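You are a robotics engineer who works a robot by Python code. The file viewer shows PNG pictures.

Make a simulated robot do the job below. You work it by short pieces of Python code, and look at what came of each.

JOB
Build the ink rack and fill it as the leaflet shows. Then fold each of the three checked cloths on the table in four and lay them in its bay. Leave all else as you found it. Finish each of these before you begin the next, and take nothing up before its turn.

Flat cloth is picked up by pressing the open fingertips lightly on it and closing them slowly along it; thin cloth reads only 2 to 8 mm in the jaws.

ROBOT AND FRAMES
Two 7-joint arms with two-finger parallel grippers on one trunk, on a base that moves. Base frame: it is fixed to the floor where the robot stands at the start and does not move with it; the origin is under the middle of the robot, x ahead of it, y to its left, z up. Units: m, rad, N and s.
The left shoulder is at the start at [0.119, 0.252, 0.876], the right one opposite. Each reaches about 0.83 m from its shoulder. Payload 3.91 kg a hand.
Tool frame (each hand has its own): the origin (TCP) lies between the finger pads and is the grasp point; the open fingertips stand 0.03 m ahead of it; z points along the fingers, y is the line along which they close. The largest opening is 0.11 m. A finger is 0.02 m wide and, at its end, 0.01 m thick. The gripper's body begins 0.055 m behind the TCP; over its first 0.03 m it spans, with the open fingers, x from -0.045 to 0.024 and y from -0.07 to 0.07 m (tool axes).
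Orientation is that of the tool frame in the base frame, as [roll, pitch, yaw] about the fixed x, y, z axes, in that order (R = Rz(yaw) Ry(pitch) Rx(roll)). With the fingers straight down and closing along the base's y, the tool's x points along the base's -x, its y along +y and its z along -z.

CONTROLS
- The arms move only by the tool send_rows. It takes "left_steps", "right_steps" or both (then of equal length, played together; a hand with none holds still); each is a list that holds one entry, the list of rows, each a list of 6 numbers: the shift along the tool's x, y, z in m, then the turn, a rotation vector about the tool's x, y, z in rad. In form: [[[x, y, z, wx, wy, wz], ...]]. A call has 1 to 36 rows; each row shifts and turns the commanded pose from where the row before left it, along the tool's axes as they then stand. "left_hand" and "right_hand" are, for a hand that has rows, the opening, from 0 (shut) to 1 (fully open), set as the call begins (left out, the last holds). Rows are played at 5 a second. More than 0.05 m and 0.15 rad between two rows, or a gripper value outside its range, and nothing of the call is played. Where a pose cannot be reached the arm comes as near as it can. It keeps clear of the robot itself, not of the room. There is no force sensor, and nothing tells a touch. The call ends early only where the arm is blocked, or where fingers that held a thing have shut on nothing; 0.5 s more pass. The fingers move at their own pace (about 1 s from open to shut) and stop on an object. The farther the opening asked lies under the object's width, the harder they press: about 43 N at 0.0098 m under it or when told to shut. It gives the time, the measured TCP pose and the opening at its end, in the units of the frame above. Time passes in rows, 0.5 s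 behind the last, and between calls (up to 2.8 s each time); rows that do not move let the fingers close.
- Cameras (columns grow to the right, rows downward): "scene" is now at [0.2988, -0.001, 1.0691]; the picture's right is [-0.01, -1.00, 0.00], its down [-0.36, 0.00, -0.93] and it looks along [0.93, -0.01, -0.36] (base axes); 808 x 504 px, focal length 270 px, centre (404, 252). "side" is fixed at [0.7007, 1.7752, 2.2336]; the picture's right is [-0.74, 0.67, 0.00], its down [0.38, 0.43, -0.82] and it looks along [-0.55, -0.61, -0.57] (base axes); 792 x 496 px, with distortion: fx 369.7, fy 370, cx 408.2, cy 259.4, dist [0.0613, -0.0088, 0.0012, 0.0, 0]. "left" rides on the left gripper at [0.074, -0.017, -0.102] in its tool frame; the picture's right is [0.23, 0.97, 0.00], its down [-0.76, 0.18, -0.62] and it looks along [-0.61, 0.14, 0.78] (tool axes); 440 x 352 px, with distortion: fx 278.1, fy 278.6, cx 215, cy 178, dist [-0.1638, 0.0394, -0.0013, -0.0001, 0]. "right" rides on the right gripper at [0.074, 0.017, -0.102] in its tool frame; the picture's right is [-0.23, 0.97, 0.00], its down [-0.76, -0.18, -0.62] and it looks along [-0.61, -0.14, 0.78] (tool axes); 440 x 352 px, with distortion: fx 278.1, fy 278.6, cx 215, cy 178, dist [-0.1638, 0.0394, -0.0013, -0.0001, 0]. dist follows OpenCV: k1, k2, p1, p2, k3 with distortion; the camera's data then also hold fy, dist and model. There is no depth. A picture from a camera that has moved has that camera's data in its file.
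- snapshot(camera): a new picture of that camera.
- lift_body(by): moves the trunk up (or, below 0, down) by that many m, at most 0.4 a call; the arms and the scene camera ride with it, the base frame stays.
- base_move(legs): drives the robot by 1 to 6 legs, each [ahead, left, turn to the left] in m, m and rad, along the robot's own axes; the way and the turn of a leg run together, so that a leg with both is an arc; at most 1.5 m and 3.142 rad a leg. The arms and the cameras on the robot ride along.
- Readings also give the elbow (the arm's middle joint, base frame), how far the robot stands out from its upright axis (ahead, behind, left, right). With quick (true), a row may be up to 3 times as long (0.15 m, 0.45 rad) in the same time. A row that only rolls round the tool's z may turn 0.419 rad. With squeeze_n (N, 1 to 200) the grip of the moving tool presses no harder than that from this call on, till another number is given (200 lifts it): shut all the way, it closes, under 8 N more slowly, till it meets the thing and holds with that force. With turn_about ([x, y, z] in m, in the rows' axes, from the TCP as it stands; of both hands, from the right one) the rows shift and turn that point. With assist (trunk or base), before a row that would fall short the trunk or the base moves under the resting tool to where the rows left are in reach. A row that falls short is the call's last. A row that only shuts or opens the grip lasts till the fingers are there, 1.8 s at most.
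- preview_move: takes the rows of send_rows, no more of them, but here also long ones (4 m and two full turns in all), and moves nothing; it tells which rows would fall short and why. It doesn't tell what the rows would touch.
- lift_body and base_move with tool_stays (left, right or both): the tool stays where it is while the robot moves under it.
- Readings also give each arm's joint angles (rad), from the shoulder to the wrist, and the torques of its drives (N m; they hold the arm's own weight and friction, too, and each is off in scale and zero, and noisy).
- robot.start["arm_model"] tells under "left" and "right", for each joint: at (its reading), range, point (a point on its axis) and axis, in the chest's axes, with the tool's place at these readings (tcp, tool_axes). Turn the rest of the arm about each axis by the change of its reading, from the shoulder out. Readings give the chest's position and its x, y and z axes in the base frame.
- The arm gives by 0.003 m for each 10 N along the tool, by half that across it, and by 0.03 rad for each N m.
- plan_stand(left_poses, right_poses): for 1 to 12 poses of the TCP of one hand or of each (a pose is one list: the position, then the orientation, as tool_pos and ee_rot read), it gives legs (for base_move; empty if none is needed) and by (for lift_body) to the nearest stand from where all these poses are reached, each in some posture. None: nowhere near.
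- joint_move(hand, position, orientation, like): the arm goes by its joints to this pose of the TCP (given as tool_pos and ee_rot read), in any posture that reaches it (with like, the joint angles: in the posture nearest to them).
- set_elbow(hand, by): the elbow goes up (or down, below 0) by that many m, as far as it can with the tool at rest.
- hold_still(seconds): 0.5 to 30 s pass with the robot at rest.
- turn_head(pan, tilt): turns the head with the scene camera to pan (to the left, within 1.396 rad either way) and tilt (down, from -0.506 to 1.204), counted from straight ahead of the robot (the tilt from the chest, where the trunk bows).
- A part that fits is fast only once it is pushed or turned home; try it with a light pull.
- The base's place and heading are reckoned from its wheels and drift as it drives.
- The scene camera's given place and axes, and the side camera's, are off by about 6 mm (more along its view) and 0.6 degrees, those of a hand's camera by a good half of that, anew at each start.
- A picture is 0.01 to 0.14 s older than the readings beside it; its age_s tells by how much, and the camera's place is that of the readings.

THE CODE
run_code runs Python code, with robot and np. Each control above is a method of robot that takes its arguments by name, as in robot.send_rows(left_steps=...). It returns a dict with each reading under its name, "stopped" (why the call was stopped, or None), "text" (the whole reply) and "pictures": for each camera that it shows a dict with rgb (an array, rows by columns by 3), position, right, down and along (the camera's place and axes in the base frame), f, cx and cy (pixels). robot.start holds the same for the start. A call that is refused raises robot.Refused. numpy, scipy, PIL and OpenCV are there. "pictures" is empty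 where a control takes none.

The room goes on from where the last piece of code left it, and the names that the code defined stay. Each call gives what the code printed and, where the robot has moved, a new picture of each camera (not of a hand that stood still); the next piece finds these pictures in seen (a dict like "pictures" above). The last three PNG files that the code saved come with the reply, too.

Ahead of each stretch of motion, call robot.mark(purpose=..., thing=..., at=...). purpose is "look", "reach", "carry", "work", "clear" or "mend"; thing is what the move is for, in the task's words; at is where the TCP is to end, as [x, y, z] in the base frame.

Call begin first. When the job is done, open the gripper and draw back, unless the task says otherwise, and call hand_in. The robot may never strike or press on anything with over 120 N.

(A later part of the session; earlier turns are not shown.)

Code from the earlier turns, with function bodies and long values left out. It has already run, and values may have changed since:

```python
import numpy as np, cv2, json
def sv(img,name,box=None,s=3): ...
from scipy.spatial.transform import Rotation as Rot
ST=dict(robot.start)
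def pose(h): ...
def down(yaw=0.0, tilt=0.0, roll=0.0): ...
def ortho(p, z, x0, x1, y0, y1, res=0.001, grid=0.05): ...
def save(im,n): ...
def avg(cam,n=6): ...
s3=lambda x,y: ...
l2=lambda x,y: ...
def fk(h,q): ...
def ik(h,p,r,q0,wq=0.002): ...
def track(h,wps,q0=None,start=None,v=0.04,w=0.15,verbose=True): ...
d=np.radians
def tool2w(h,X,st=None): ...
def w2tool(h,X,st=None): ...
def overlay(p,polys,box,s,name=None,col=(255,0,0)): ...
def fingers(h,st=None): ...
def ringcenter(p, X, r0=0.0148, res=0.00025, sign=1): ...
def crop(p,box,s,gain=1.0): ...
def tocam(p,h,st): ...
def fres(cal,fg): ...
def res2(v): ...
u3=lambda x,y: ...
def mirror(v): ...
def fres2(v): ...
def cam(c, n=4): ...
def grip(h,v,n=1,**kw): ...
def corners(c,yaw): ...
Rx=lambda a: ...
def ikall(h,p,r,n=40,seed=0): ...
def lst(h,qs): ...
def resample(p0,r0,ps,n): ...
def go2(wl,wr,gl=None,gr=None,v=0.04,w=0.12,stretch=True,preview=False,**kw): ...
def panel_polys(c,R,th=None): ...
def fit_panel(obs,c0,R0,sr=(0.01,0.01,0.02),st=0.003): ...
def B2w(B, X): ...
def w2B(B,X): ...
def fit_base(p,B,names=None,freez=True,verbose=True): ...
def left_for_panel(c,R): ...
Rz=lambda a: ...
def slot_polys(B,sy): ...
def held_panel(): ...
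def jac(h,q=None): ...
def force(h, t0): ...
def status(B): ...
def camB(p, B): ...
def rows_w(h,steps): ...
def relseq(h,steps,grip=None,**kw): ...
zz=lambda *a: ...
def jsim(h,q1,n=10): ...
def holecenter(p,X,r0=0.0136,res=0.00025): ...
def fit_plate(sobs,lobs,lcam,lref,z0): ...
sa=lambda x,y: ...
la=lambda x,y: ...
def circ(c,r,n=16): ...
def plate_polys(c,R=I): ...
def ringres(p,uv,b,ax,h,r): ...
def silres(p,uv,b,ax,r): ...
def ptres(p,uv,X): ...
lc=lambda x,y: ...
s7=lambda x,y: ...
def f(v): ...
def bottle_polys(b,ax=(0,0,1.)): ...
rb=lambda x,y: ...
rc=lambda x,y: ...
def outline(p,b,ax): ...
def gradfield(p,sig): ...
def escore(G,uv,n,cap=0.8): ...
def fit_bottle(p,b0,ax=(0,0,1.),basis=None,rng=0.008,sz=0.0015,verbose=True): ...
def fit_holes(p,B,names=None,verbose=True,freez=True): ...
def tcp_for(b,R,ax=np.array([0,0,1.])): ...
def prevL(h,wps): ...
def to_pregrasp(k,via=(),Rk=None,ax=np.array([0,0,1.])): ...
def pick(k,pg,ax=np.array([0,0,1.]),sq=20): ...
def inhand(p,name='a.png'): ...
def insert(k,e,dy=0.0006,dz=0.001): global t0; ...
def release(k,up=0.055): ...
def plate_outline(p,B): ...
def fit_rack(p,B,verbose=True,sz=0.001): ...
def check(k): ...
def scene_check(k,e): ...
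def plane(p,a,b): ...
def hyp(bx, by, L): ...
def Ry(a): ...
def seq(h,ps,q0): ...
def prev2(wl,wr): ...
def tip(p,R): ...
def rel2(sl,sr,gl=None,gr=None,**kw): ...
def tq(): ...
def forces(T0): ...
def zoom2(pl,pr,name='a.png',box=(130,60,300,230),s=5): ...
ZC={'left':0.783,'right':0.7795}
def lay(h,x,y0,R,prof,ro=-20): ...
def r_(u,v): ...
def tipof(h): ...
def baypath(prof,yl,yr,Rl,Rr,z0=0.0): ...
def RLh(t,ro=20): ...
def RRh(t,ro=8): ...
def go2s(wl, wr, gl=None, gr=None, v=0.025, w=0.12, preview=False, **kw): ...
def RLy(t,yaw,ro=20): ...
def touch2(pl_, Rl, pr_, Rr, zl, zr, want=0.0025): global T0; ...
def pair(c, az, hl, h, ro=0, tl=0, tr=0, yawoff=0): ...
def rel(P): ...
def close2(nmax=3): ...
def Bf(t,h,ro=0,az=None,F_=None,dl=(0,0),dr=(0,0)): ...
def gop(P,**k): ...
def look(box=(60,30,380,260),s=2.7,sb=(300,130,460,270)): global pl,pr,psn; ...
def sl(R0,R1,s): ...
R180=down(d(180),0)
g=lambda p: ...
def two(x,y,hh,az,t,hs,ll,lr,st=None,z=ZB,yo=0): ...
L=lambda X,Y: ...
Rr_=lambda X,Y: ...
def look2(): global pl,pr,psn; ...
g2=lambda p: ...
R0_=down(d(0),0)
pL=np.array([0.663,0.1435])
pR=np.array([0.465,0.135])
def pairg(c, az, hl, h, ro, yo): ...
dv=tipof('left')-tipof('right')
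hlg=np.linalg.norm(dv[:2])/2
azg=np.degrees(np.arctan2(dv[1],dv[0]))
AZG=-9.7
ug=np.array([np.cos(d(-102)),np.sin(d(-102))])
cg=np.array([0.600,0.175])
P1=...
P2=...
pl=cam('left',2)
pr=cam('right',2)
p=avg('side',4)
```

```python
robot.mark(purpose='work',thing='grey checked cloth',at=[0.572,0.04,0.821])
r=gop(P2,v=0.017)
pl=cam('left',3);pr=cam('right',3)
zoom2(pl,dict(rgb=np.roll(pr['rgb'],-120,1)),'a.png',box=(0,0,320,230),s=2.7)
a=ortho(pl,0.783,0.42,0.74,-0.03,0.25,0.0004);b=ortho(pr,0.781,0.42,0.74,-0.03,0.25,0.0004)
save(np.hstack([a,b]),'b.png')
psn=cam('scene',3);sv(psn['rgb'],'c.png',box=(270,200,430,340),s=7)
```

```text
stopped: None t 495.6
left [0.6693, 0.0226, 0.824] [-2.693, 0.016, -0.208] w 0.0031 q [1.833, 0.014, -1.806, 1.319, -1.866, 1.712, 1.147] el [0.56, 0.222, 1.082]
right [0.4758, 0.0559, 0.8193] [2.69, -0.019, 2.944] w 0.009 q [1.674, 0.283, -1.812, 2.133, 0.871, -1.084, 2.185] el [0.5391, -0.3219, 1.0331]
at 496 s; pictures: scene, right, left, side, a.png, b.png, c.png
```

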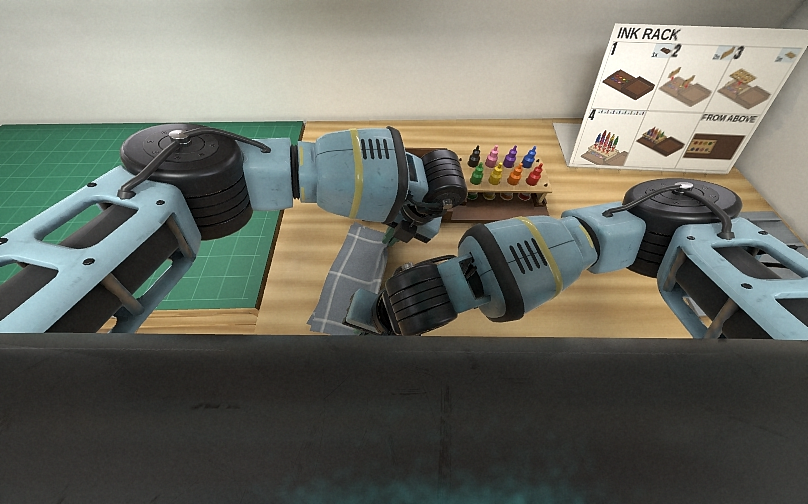

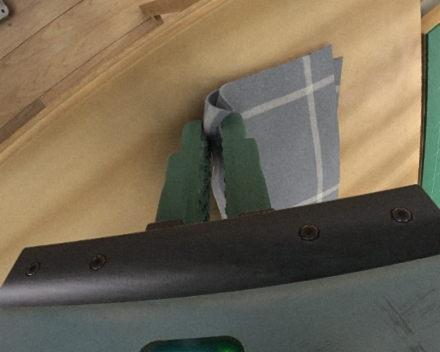

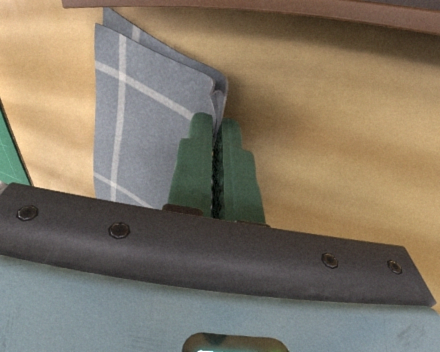

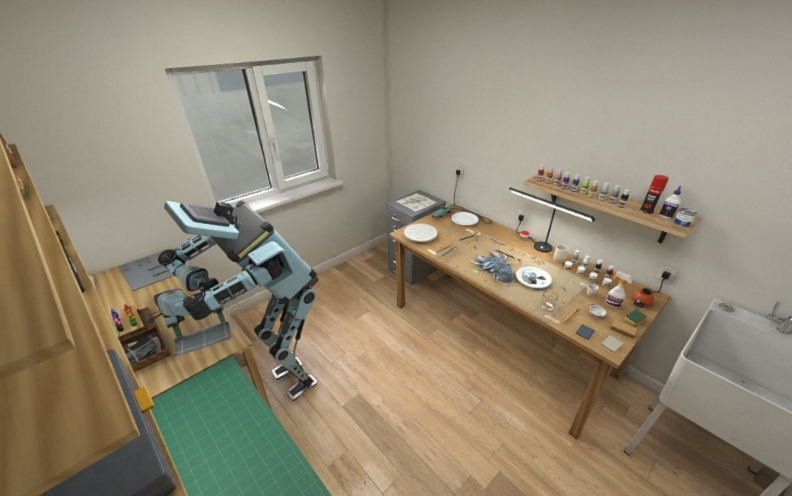

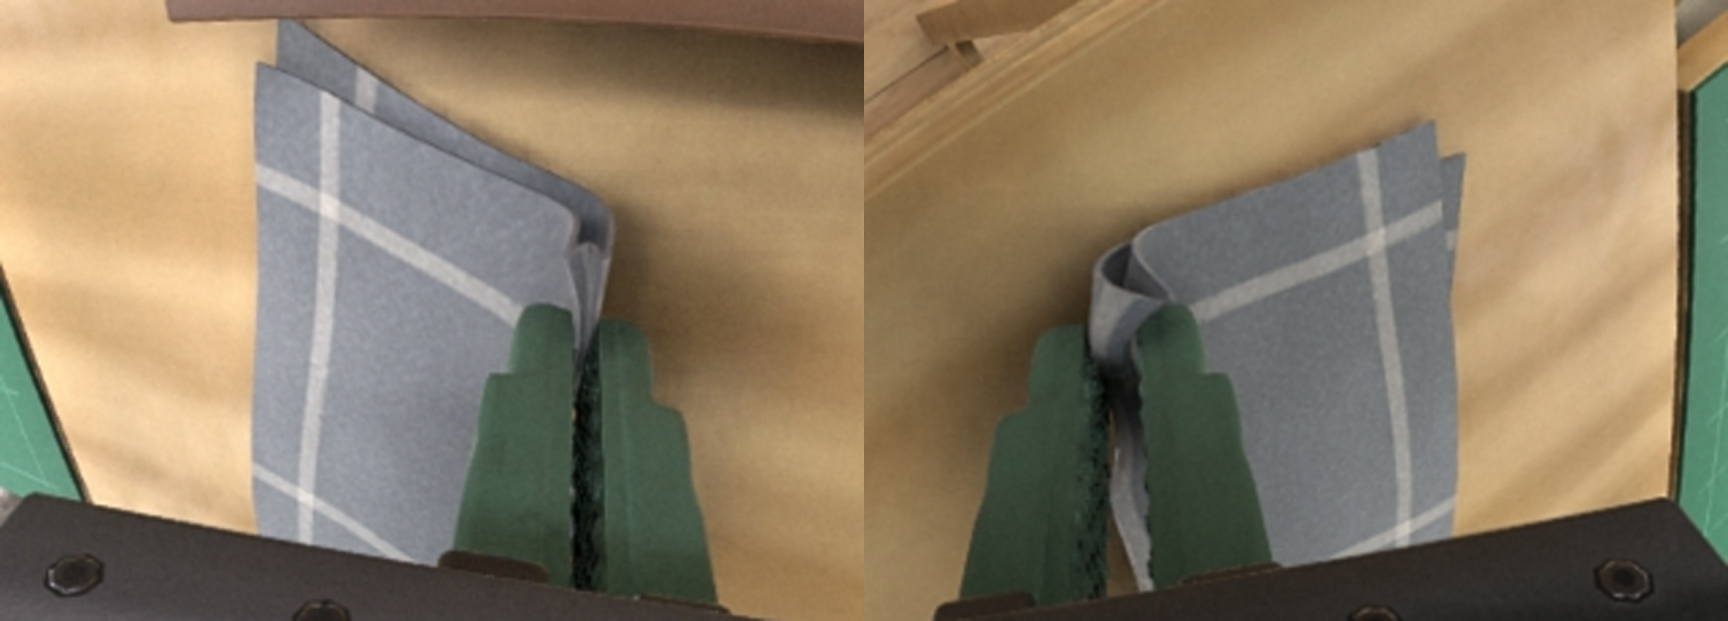

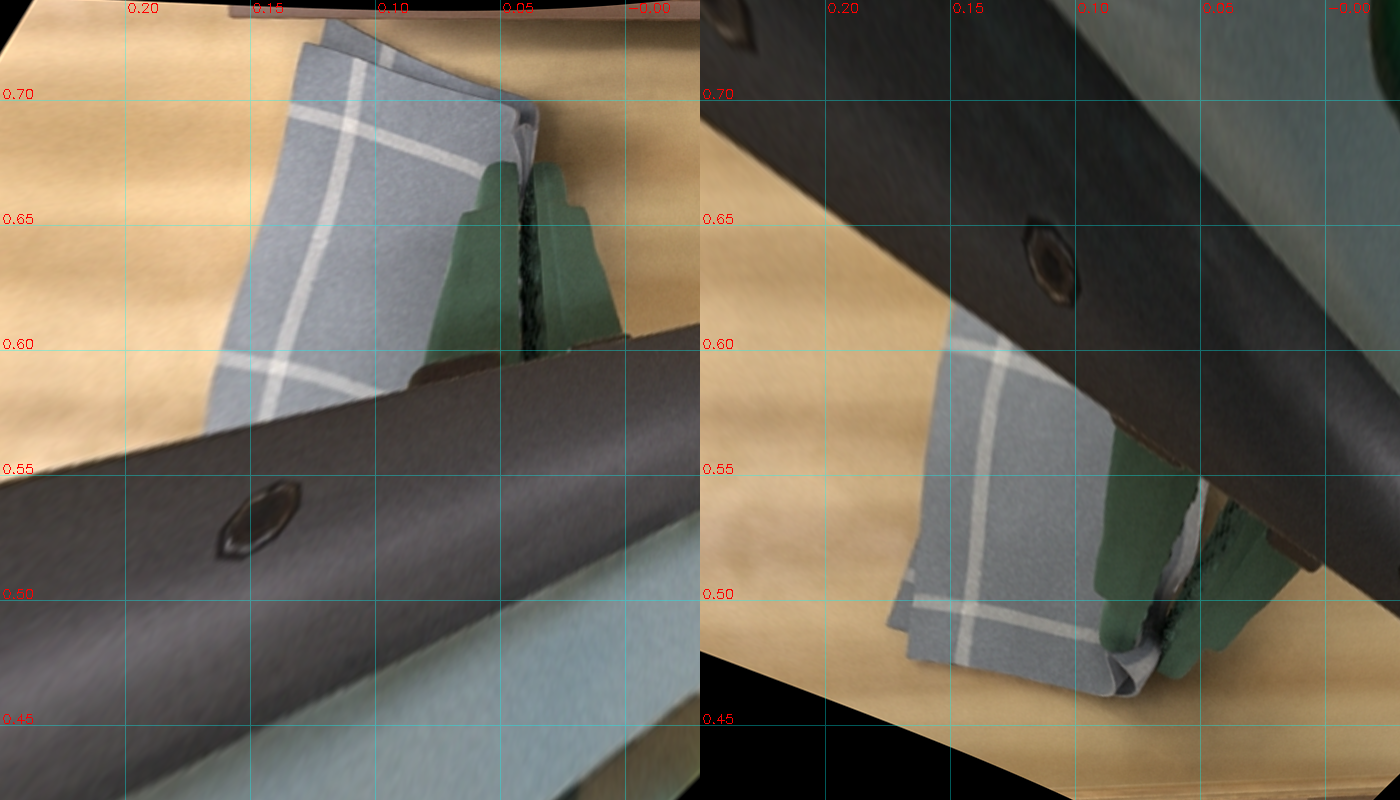

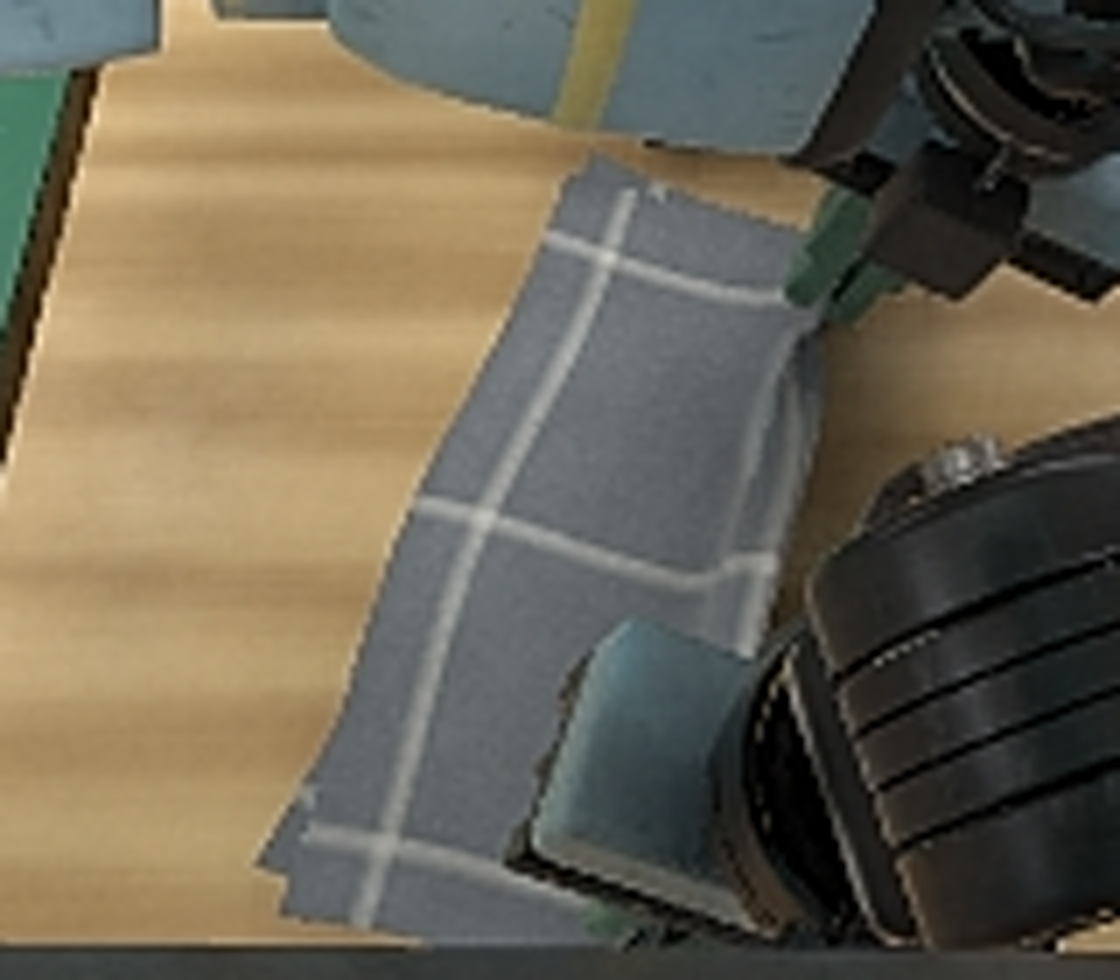

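```python
robot.mark(purpose='clear',thing='grey checked cloth',at=[0.568,0.018,0.865])
rel2([[0,0,0]],[[0,0,0]],0.2,0.22,squeeze_n=20)
Pq=[pairg(cg+s*ug,AZG,hlg,h,ro,-azg) for s,h,ro in [(0.147,0.016,21),(0.153,0.055,13)]]
r=gop(Pq,v=0.018)
robot.mark(purpose='reach',thing='grey checked cloth',at=[0.589,0.092,0.856])
AZ=74;RL2=down(d(AZ+180),d(4));RR2=down(d(AZ),d(10))
pL=np.array([0.600,0.129]);pR=np.array([0.577,0.053])
Rl0,Rr0=pose('left')[1],pose('right')[1];P=[]
for s,sep,c,h in [(0.33,0.17,(0.575,0.045),0.078),(0.66,0.135,(0.582,0.07),0.078),(0.92,0.098,(0.587,0.087),0.066)]:
    az=AZG+(AZ-AZG)*s;e=np.array([np.cos(d(az)),np.sin(d(az))]);c=np.array(c)
    P.append((tip([*(c+e*sep/2),ZC['left']+h],sl(Rl0,RL2,s)),tip([*(c-e*sep/2),ZC['right']+h],sl(Rr0,RR2,s))))
P.append((tip([*pL,ZC['left']+0.045],RL2),tip([*pR,ZC['right']+0.045],RR2)))
r=gop(P,v=0.028,w=0.14,preview=True)
if 'every row' in r['text']:
    r=gop(P,gl=0.058/0.11,gr=0.058/0.11,v=0.028,w=0.14)
    pl=cam('left',3);pr=cam('right',3)
    zoom2(pl,pr,'a.png',box=(0,0,440,260),s=2)
    a=ortho(pl,0.784,0.43,0.75,-0.03,0.22,0.0004);b=ortho(pr,0.782,0.43,0.75,-0.03,0.22,0.0004)
    save(np.hstack([a,b]),'b.png')
    psn=cam('scene',3);sv(psn['rgb'],'c.png',box=(270,160,460,340),s=5)
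```

```text
stopped: None t 496.3
left [0.6693, 0.0227, 0.824] [-2.695, 0.016, -0.208] w 0.0221 q [1.833, 0.014, -1.806, 1.319, -1.866, 1.71, 1.147] el [0.5599, 0.2231, 1.0821]
right [0.4749, 0.0557, 0.8195] [2.69, -0.019, 2.943] w 0.0238 q [1.672, 0.283, -1.812, 2.136, 0.869, -1.086, 2.187] el [0.5393, -0.3219, 1.0318]
stopped: None t 497.8
left [0.665, 0.002, 0.8671] [-2.909, 0.003, -0.204] w 0.0221 q [1.866, 0.099, -1.672, 1.44, -1.796, 1.651, 1.155] el [0.564, 0.25, 1.097]
right [0.4693, 0.0355, 0.8634] [2.909, -0.004, 2.93] w 0.0238 q [1.815, 0.215, -1.754, 2.169, 1.145, -1.309, 2.217] el [0.557, -0.2989, 1.0788]
12 every row is in reach
stopped: None t 500.7
left [0.6003, 0.1308, 0.8578] [-3.138, 0.075, 1.293] w 0.058 q [1.684, 0.681, -1.499, 1.991, -1.819, 1.487, 2.597] el [0.4971, 0.4331, 1.0629]
right [0.5755, 0.0483, 0.8531] [-3.141, 0.167, -1.843] w 0.058 q [1.965, 0.152, -1.852, 1.796, 1.388, -1.145, 0.391] el [0.566, -0.2791, 1.126]
at 501 s; pictures: scene, right, left, side, a.png, b.png, c.png
```

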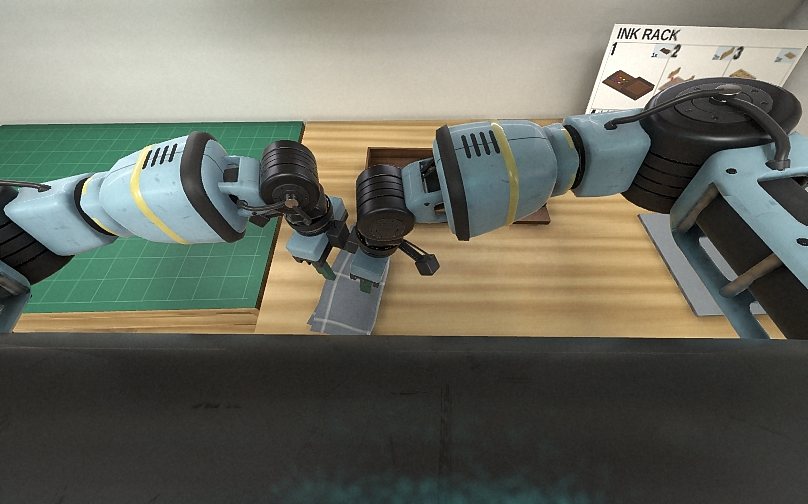

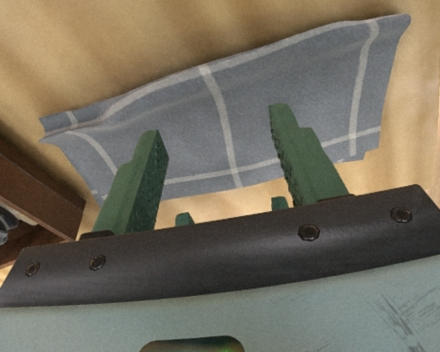

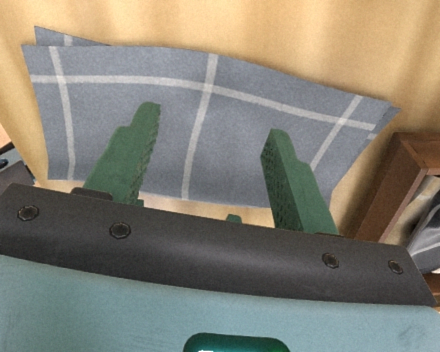

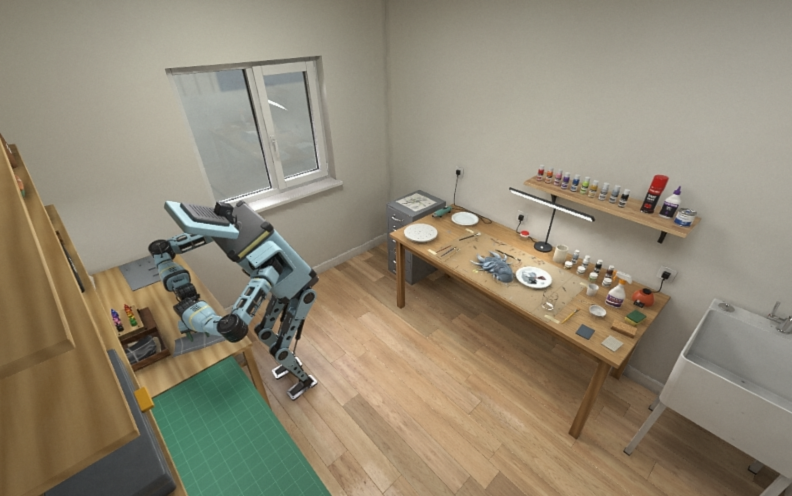

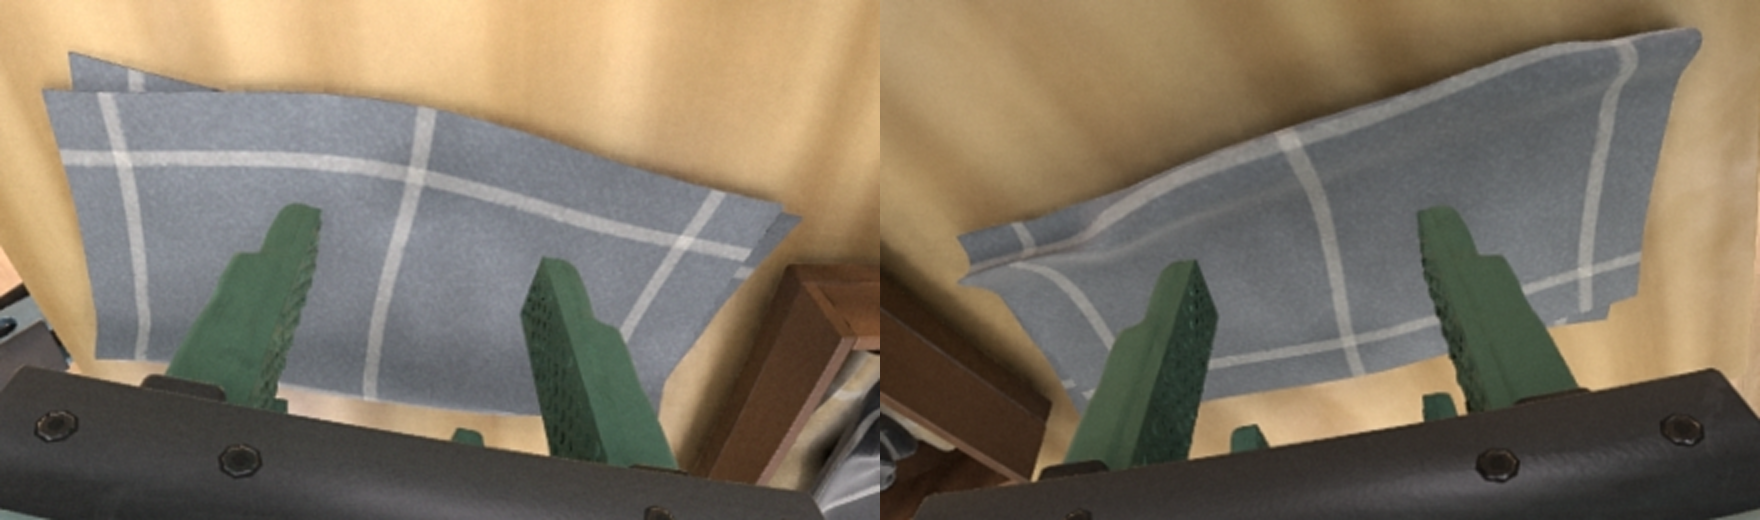

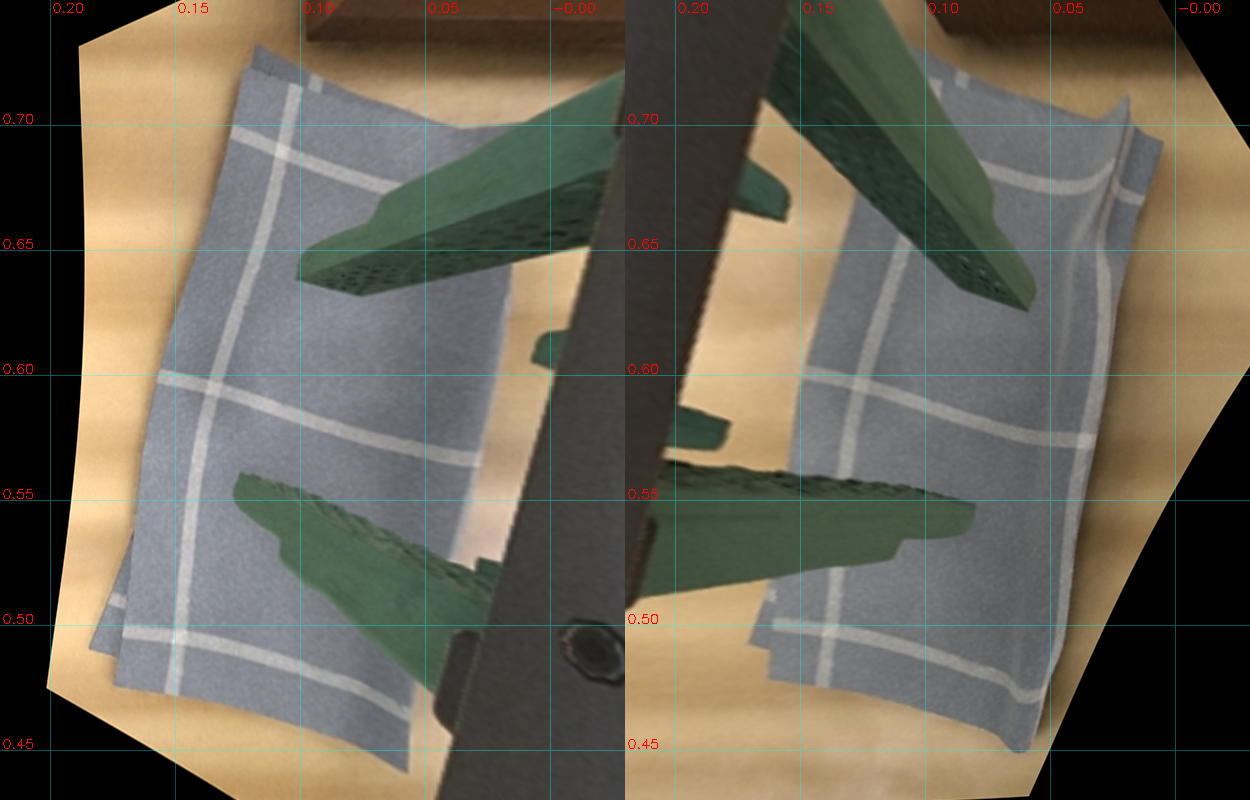

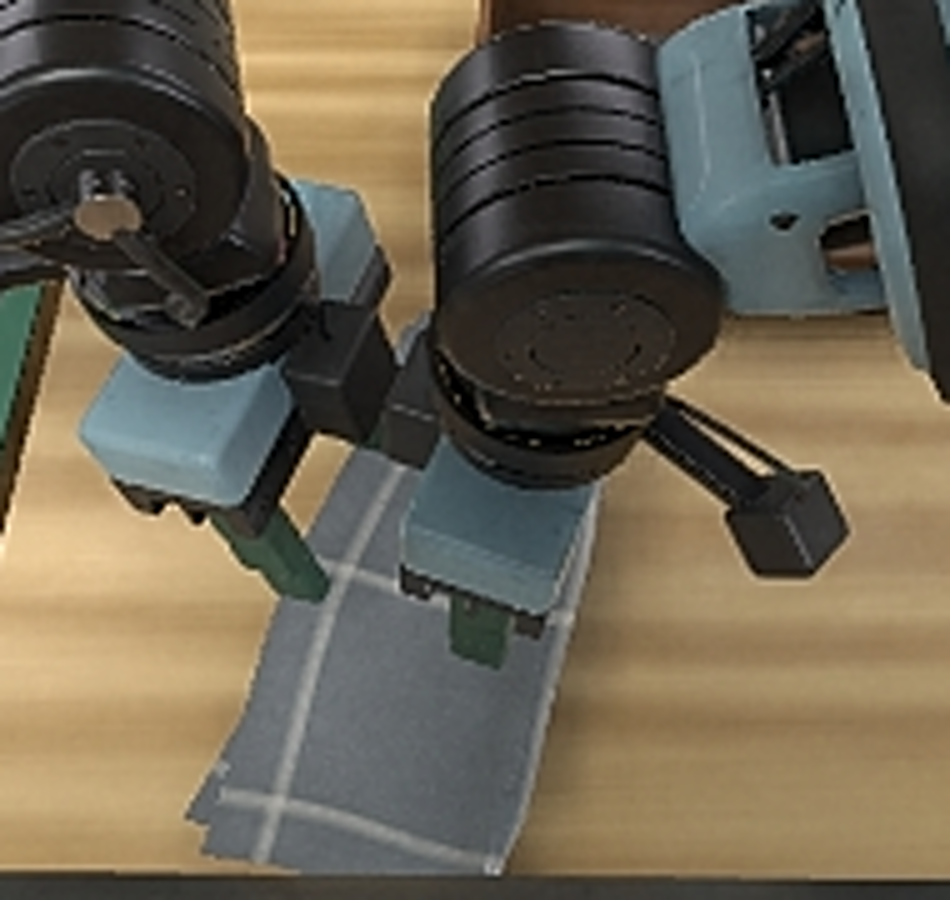

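```python
pL=np.array([0.5995,0.126]);pR=np.array([0.5775,0.0495])
robot.mark(purpose='reach',thing='grey checked cloth',at=[0.588,0.088,0.812])
lag=touch2(pL,RL2,pR,RR2,ZC['left']+0.0005,ZC['right']+0.0015)
pl=cam('left',2);pr=cam('right',2)
zoom2(pl,pr,'a.png',box=(0,0,440,260),s=2)
```

```text
stopped: None t 501.7
left [0.5997, 0.1279, 0.8173] [3.141, 0.064, 1.291] w 0.058 q [1.618, 0.656, -1.539, 1.944, -1.906, 1.436, 2.587] el [0.494, 0.426, 1.0429]
right [0.5763, 0.0447, 0.8149] [-3.141, 0.178, -1.852] w 0.058 q [1.894, 0.154, -1.894, 1.761, 1.309, -1.096, 0.394] el [0.5629, -0.28, 1.1009]
stopped: None t 502.3
left [0.5996, 0.1276, 0.8142] [3.14, 0.063, 1.291] w 0.058 q [1.616, 0.654, -1.539, 1.941, -1.911, 1.435, 2.587] el [0.494, 0.4261, 1.0399]
right [0.5757, 0.0446, 0.8112] [-3.138, 0.178, -1.852] w 0.058 q [1.904, 0.147, -1.911, 1.759, 1.307, -1.08, 0.403] el [0.563, -0.2781, 1.101]
left F [  1.5  -1.8 -10.7   0.    0.1  -0.1]
right F [ 0.1  0.6 -6.7  0.1  0.  -0.1]
{'left': 0.0034, 'right': 0.0028} [0.5991 0.1258 0.7843] [0.5773 0.0497 0.7817]
at 502 s; pictures: scene, right, left, side, a.png
```

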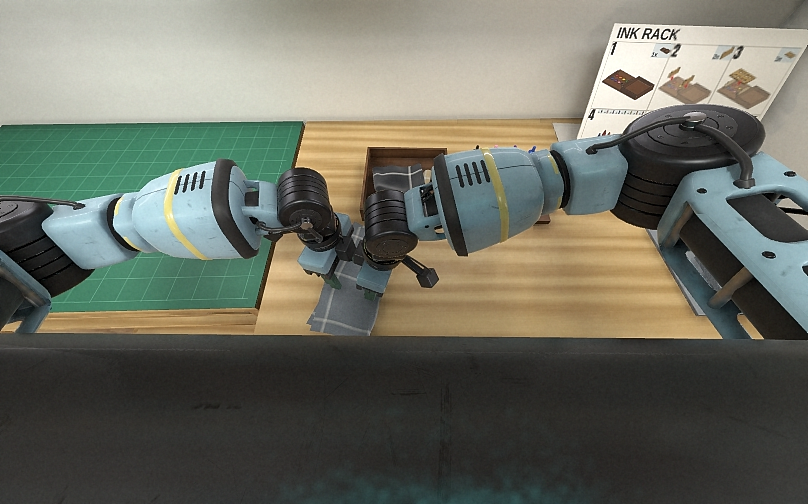

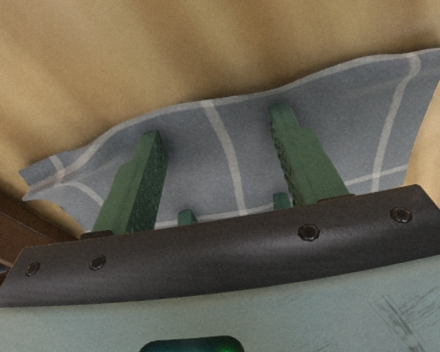

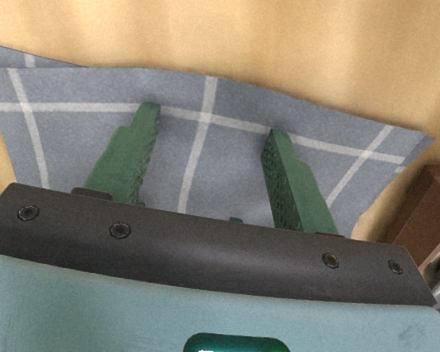

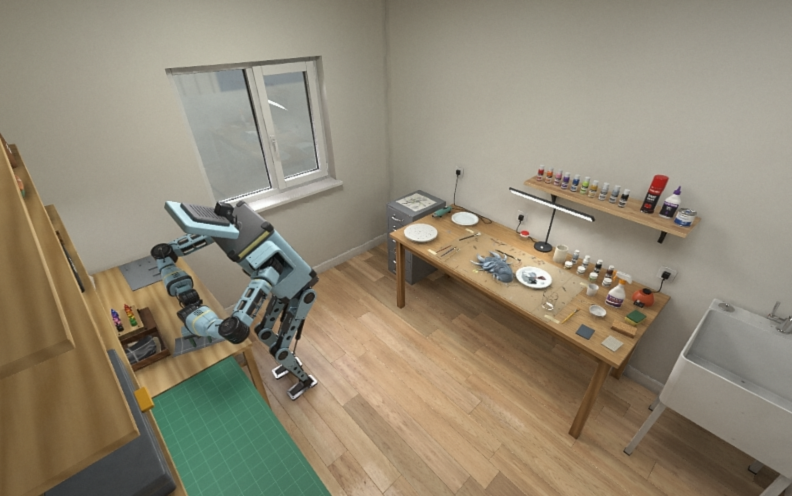

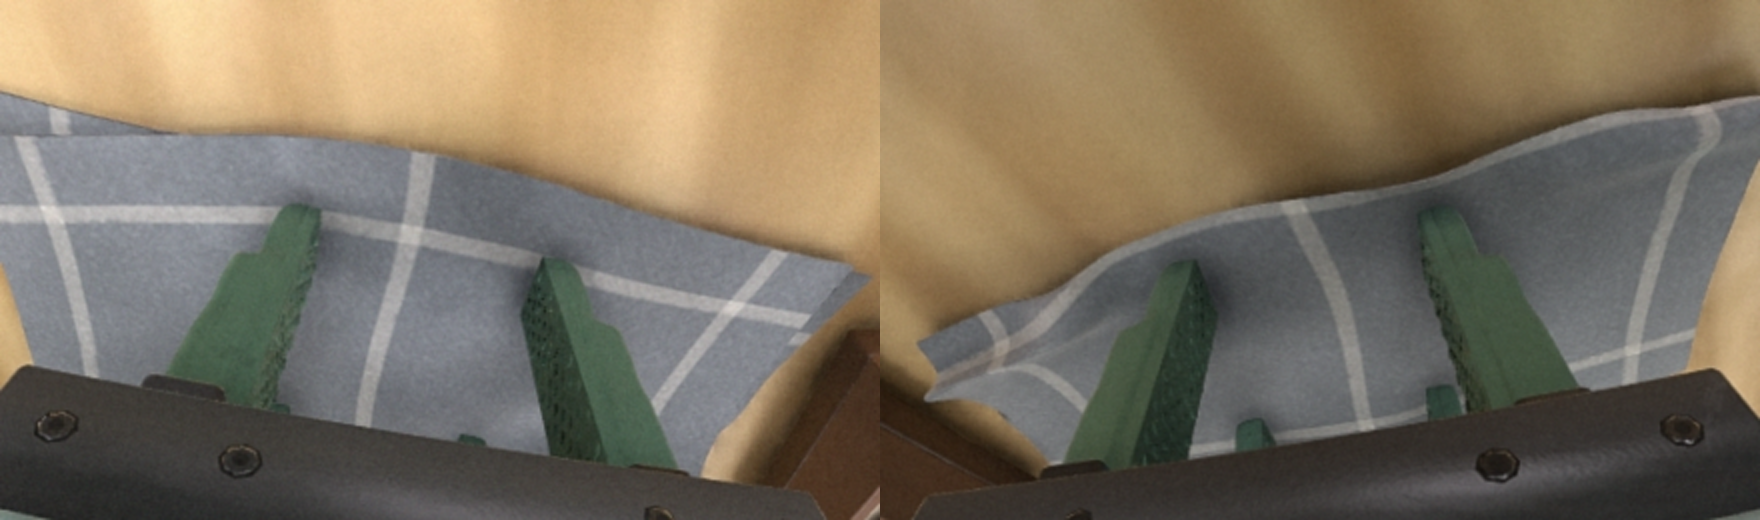

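```python
robot.mark(purpose='work',thing='grey checked cloth',at=[0.588,0.088,0.812])
r=rel2([[0,0,0]]*8,[[0,0,0]]*8,0,0,squeeze_n=7)
pl=cam('left',2);pr=cam('right',2)
zoom2(pl,pr,'a.png',box=(0,0,440,260),s=2)
zoom2(pl,pr,'b.png',box=(150,50,290,190),s=6)
```

```text
stopped: None t 507.7
left [0.5994, 0.1274, 0.8143] [3.141, 0.064, 1.286] w 0.0042 q [1.625, 0.654, -1.552, 1.939, -1.904, 1.424, 2.581] el [0.4949, 0.4261, 1.0429]
right [0.5758, 0.0456, 0.811] [3.137, 0.184, -1.855] w 0.0059 q [1.897, 0.15, -1.906, 1.756, 1.312, -1.079, 0.396] el [0.563, -0.2789, 1.1002]
at 508 s; pictures: scene, right, left, side, a.png, b.png
```

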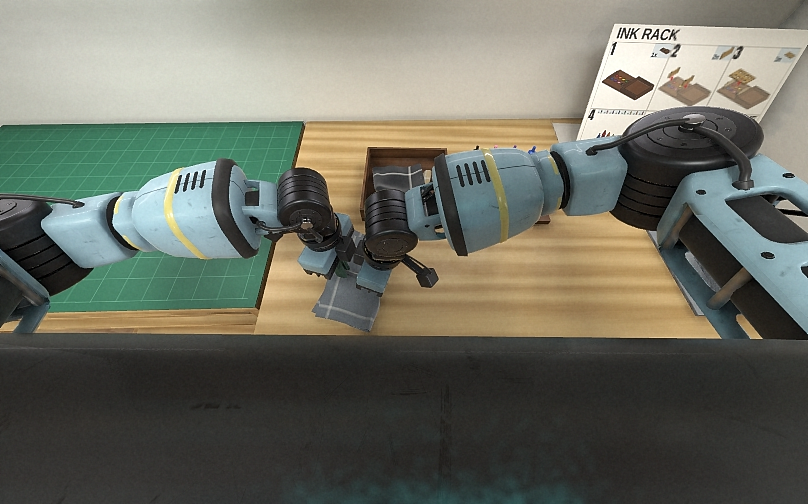

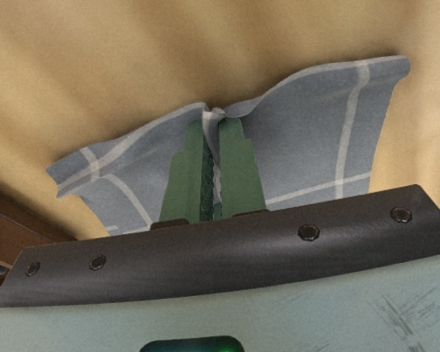

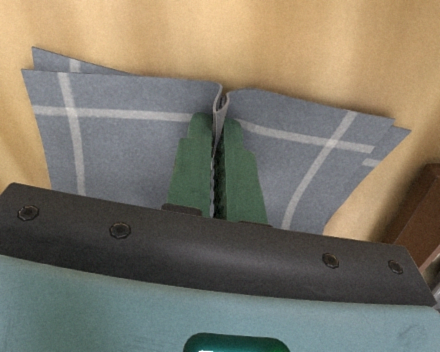

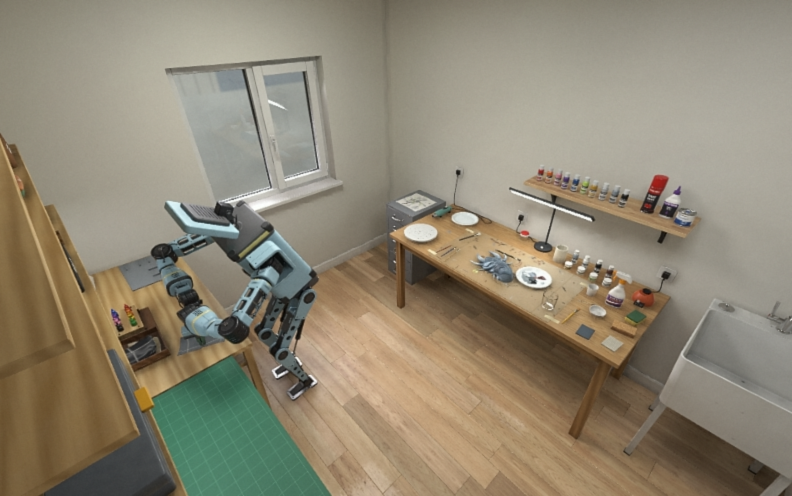

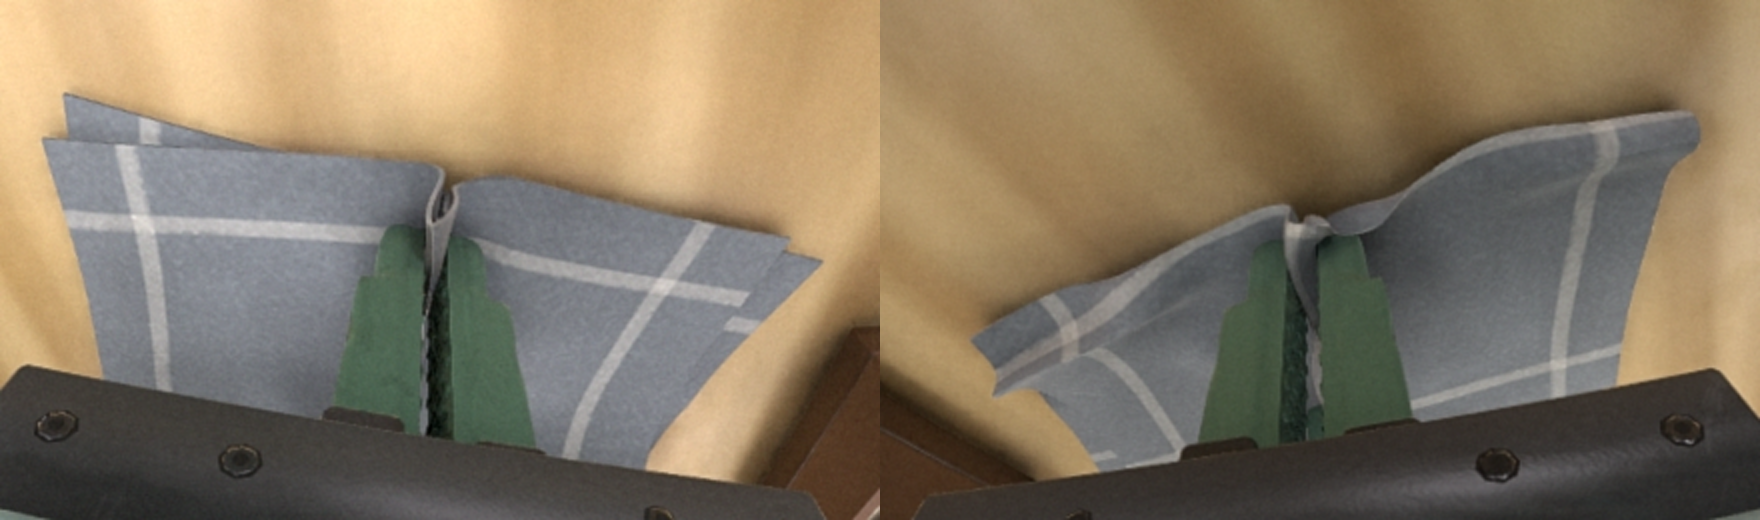

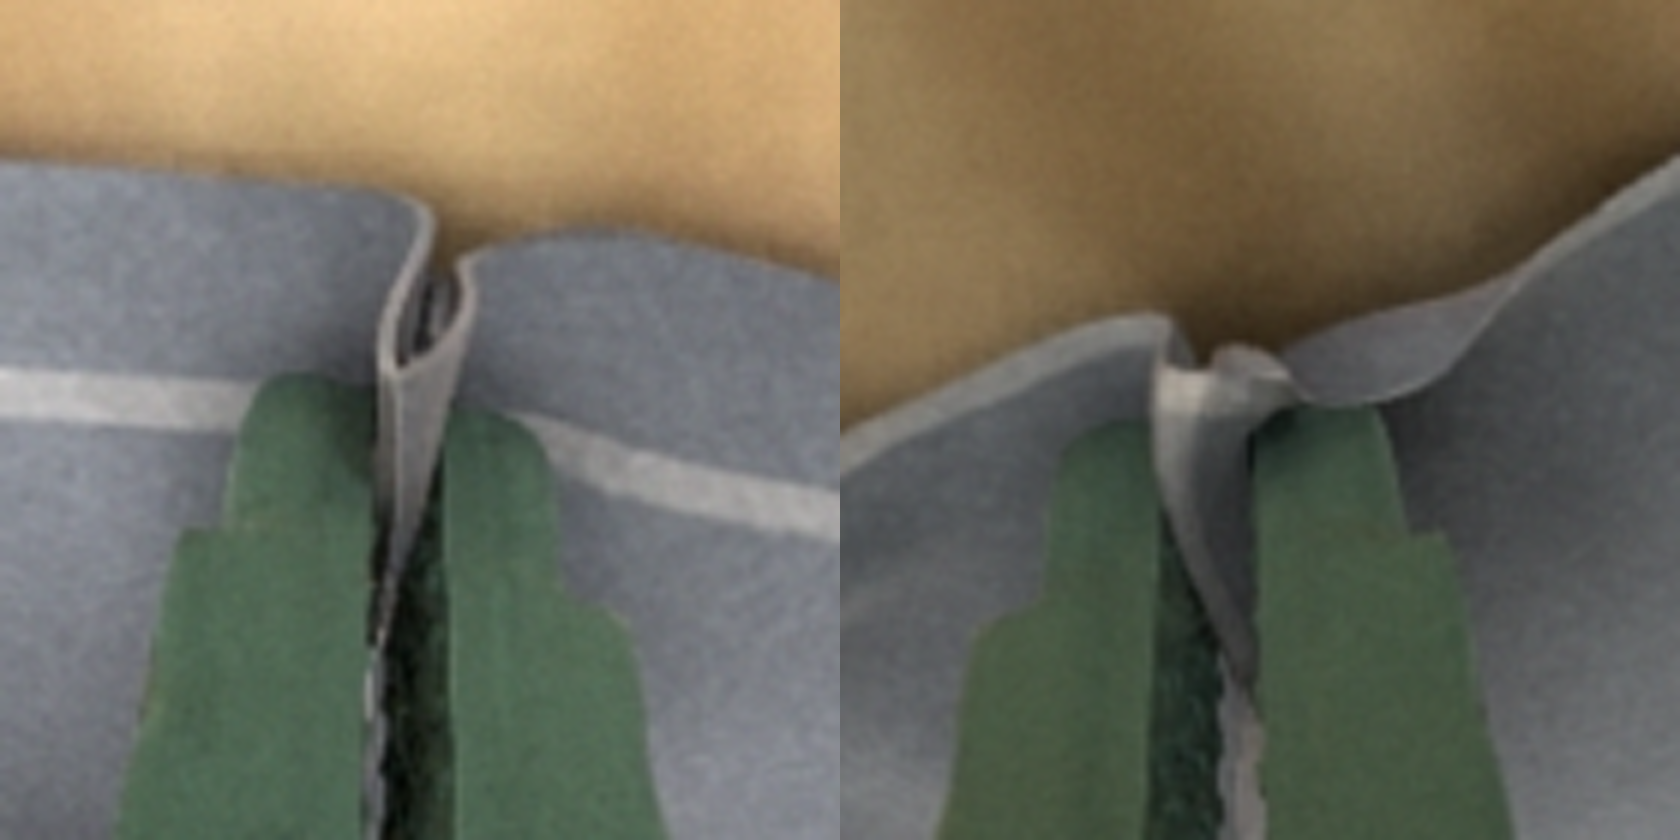

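```python
r=rel2([[0,0,0]]*2,[[0,0,0]]*2,0,0,squeeze_n=28)
dv=tipof('left')-tipof('right');HSg=np.linalg.norm(dv[:2])/2;az2=np.degrees(np.arctan2(dv[1],dv[0]));yo=AZ-az2;print(HSg,az2)
robot.mark(purpose='carry',thing='grey checked cloth',at=[0.64,0.06,0.99])
P=[two(0.5885,0.088,0.015,az2,0,HSg,4,10,st=0.012,yo=yo),two(0.593,0.086,0.095,az2,0,HSg,4,10,yo=yo),two(0.64,0.06,0.17,77,6,HSg,4,10,yo=yo)]
r=gop(P,v=0.024)
pl=cam('left',3);pr=cam('right',3);psn=cam('scene',3)
zoom2(pl,pr,'a.png',box=(90,10,350,240),s=3.3)
sv(g(psn)['rgb'],'b.png',box=(290,150,430,280),s=8)
```

```text
stopped: None t 508.7
left [0.5992, 0.1274, 0.8143] [3.14, 0.066, 1.285] w 0.0036 q [1.623, 0.656, -1.552, 1.943, -1.908, 1.422, 2.581] el [0.4949, 0.4261, 1.0429]
right [0.5754, 0.0456, 0.811] [-3.14, 0.185, -1.855] w 0.0034 q [1.897, 0.15, -1.908, 1.761, 1.302, -1.079, 0.405] el [0.563, -0.2789, 1.1002]
0.0388475019583878 73.78568039072242
stopped: None t 511.4
left [0.6474, 0.1015, 0.9945] [3.04, 0.075, 1.342] w 0.0036 q [1.915, 0.581, -1.349, 1.909, -1.651, 1.642, 2.656] el [0.527, 0.405, 1.1271]
right [0.629, 0.018, 0.9908] [-3.042, 0.166, -1.777] w 0.0034 q [2.194, 0.257, -1.688, 1.791, 1.597, -1.316, 0.183] el [0.5579, -0.3129, 1.2049]
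at 512 s; pictures: scene, right, left, side, a.png, b.png
```

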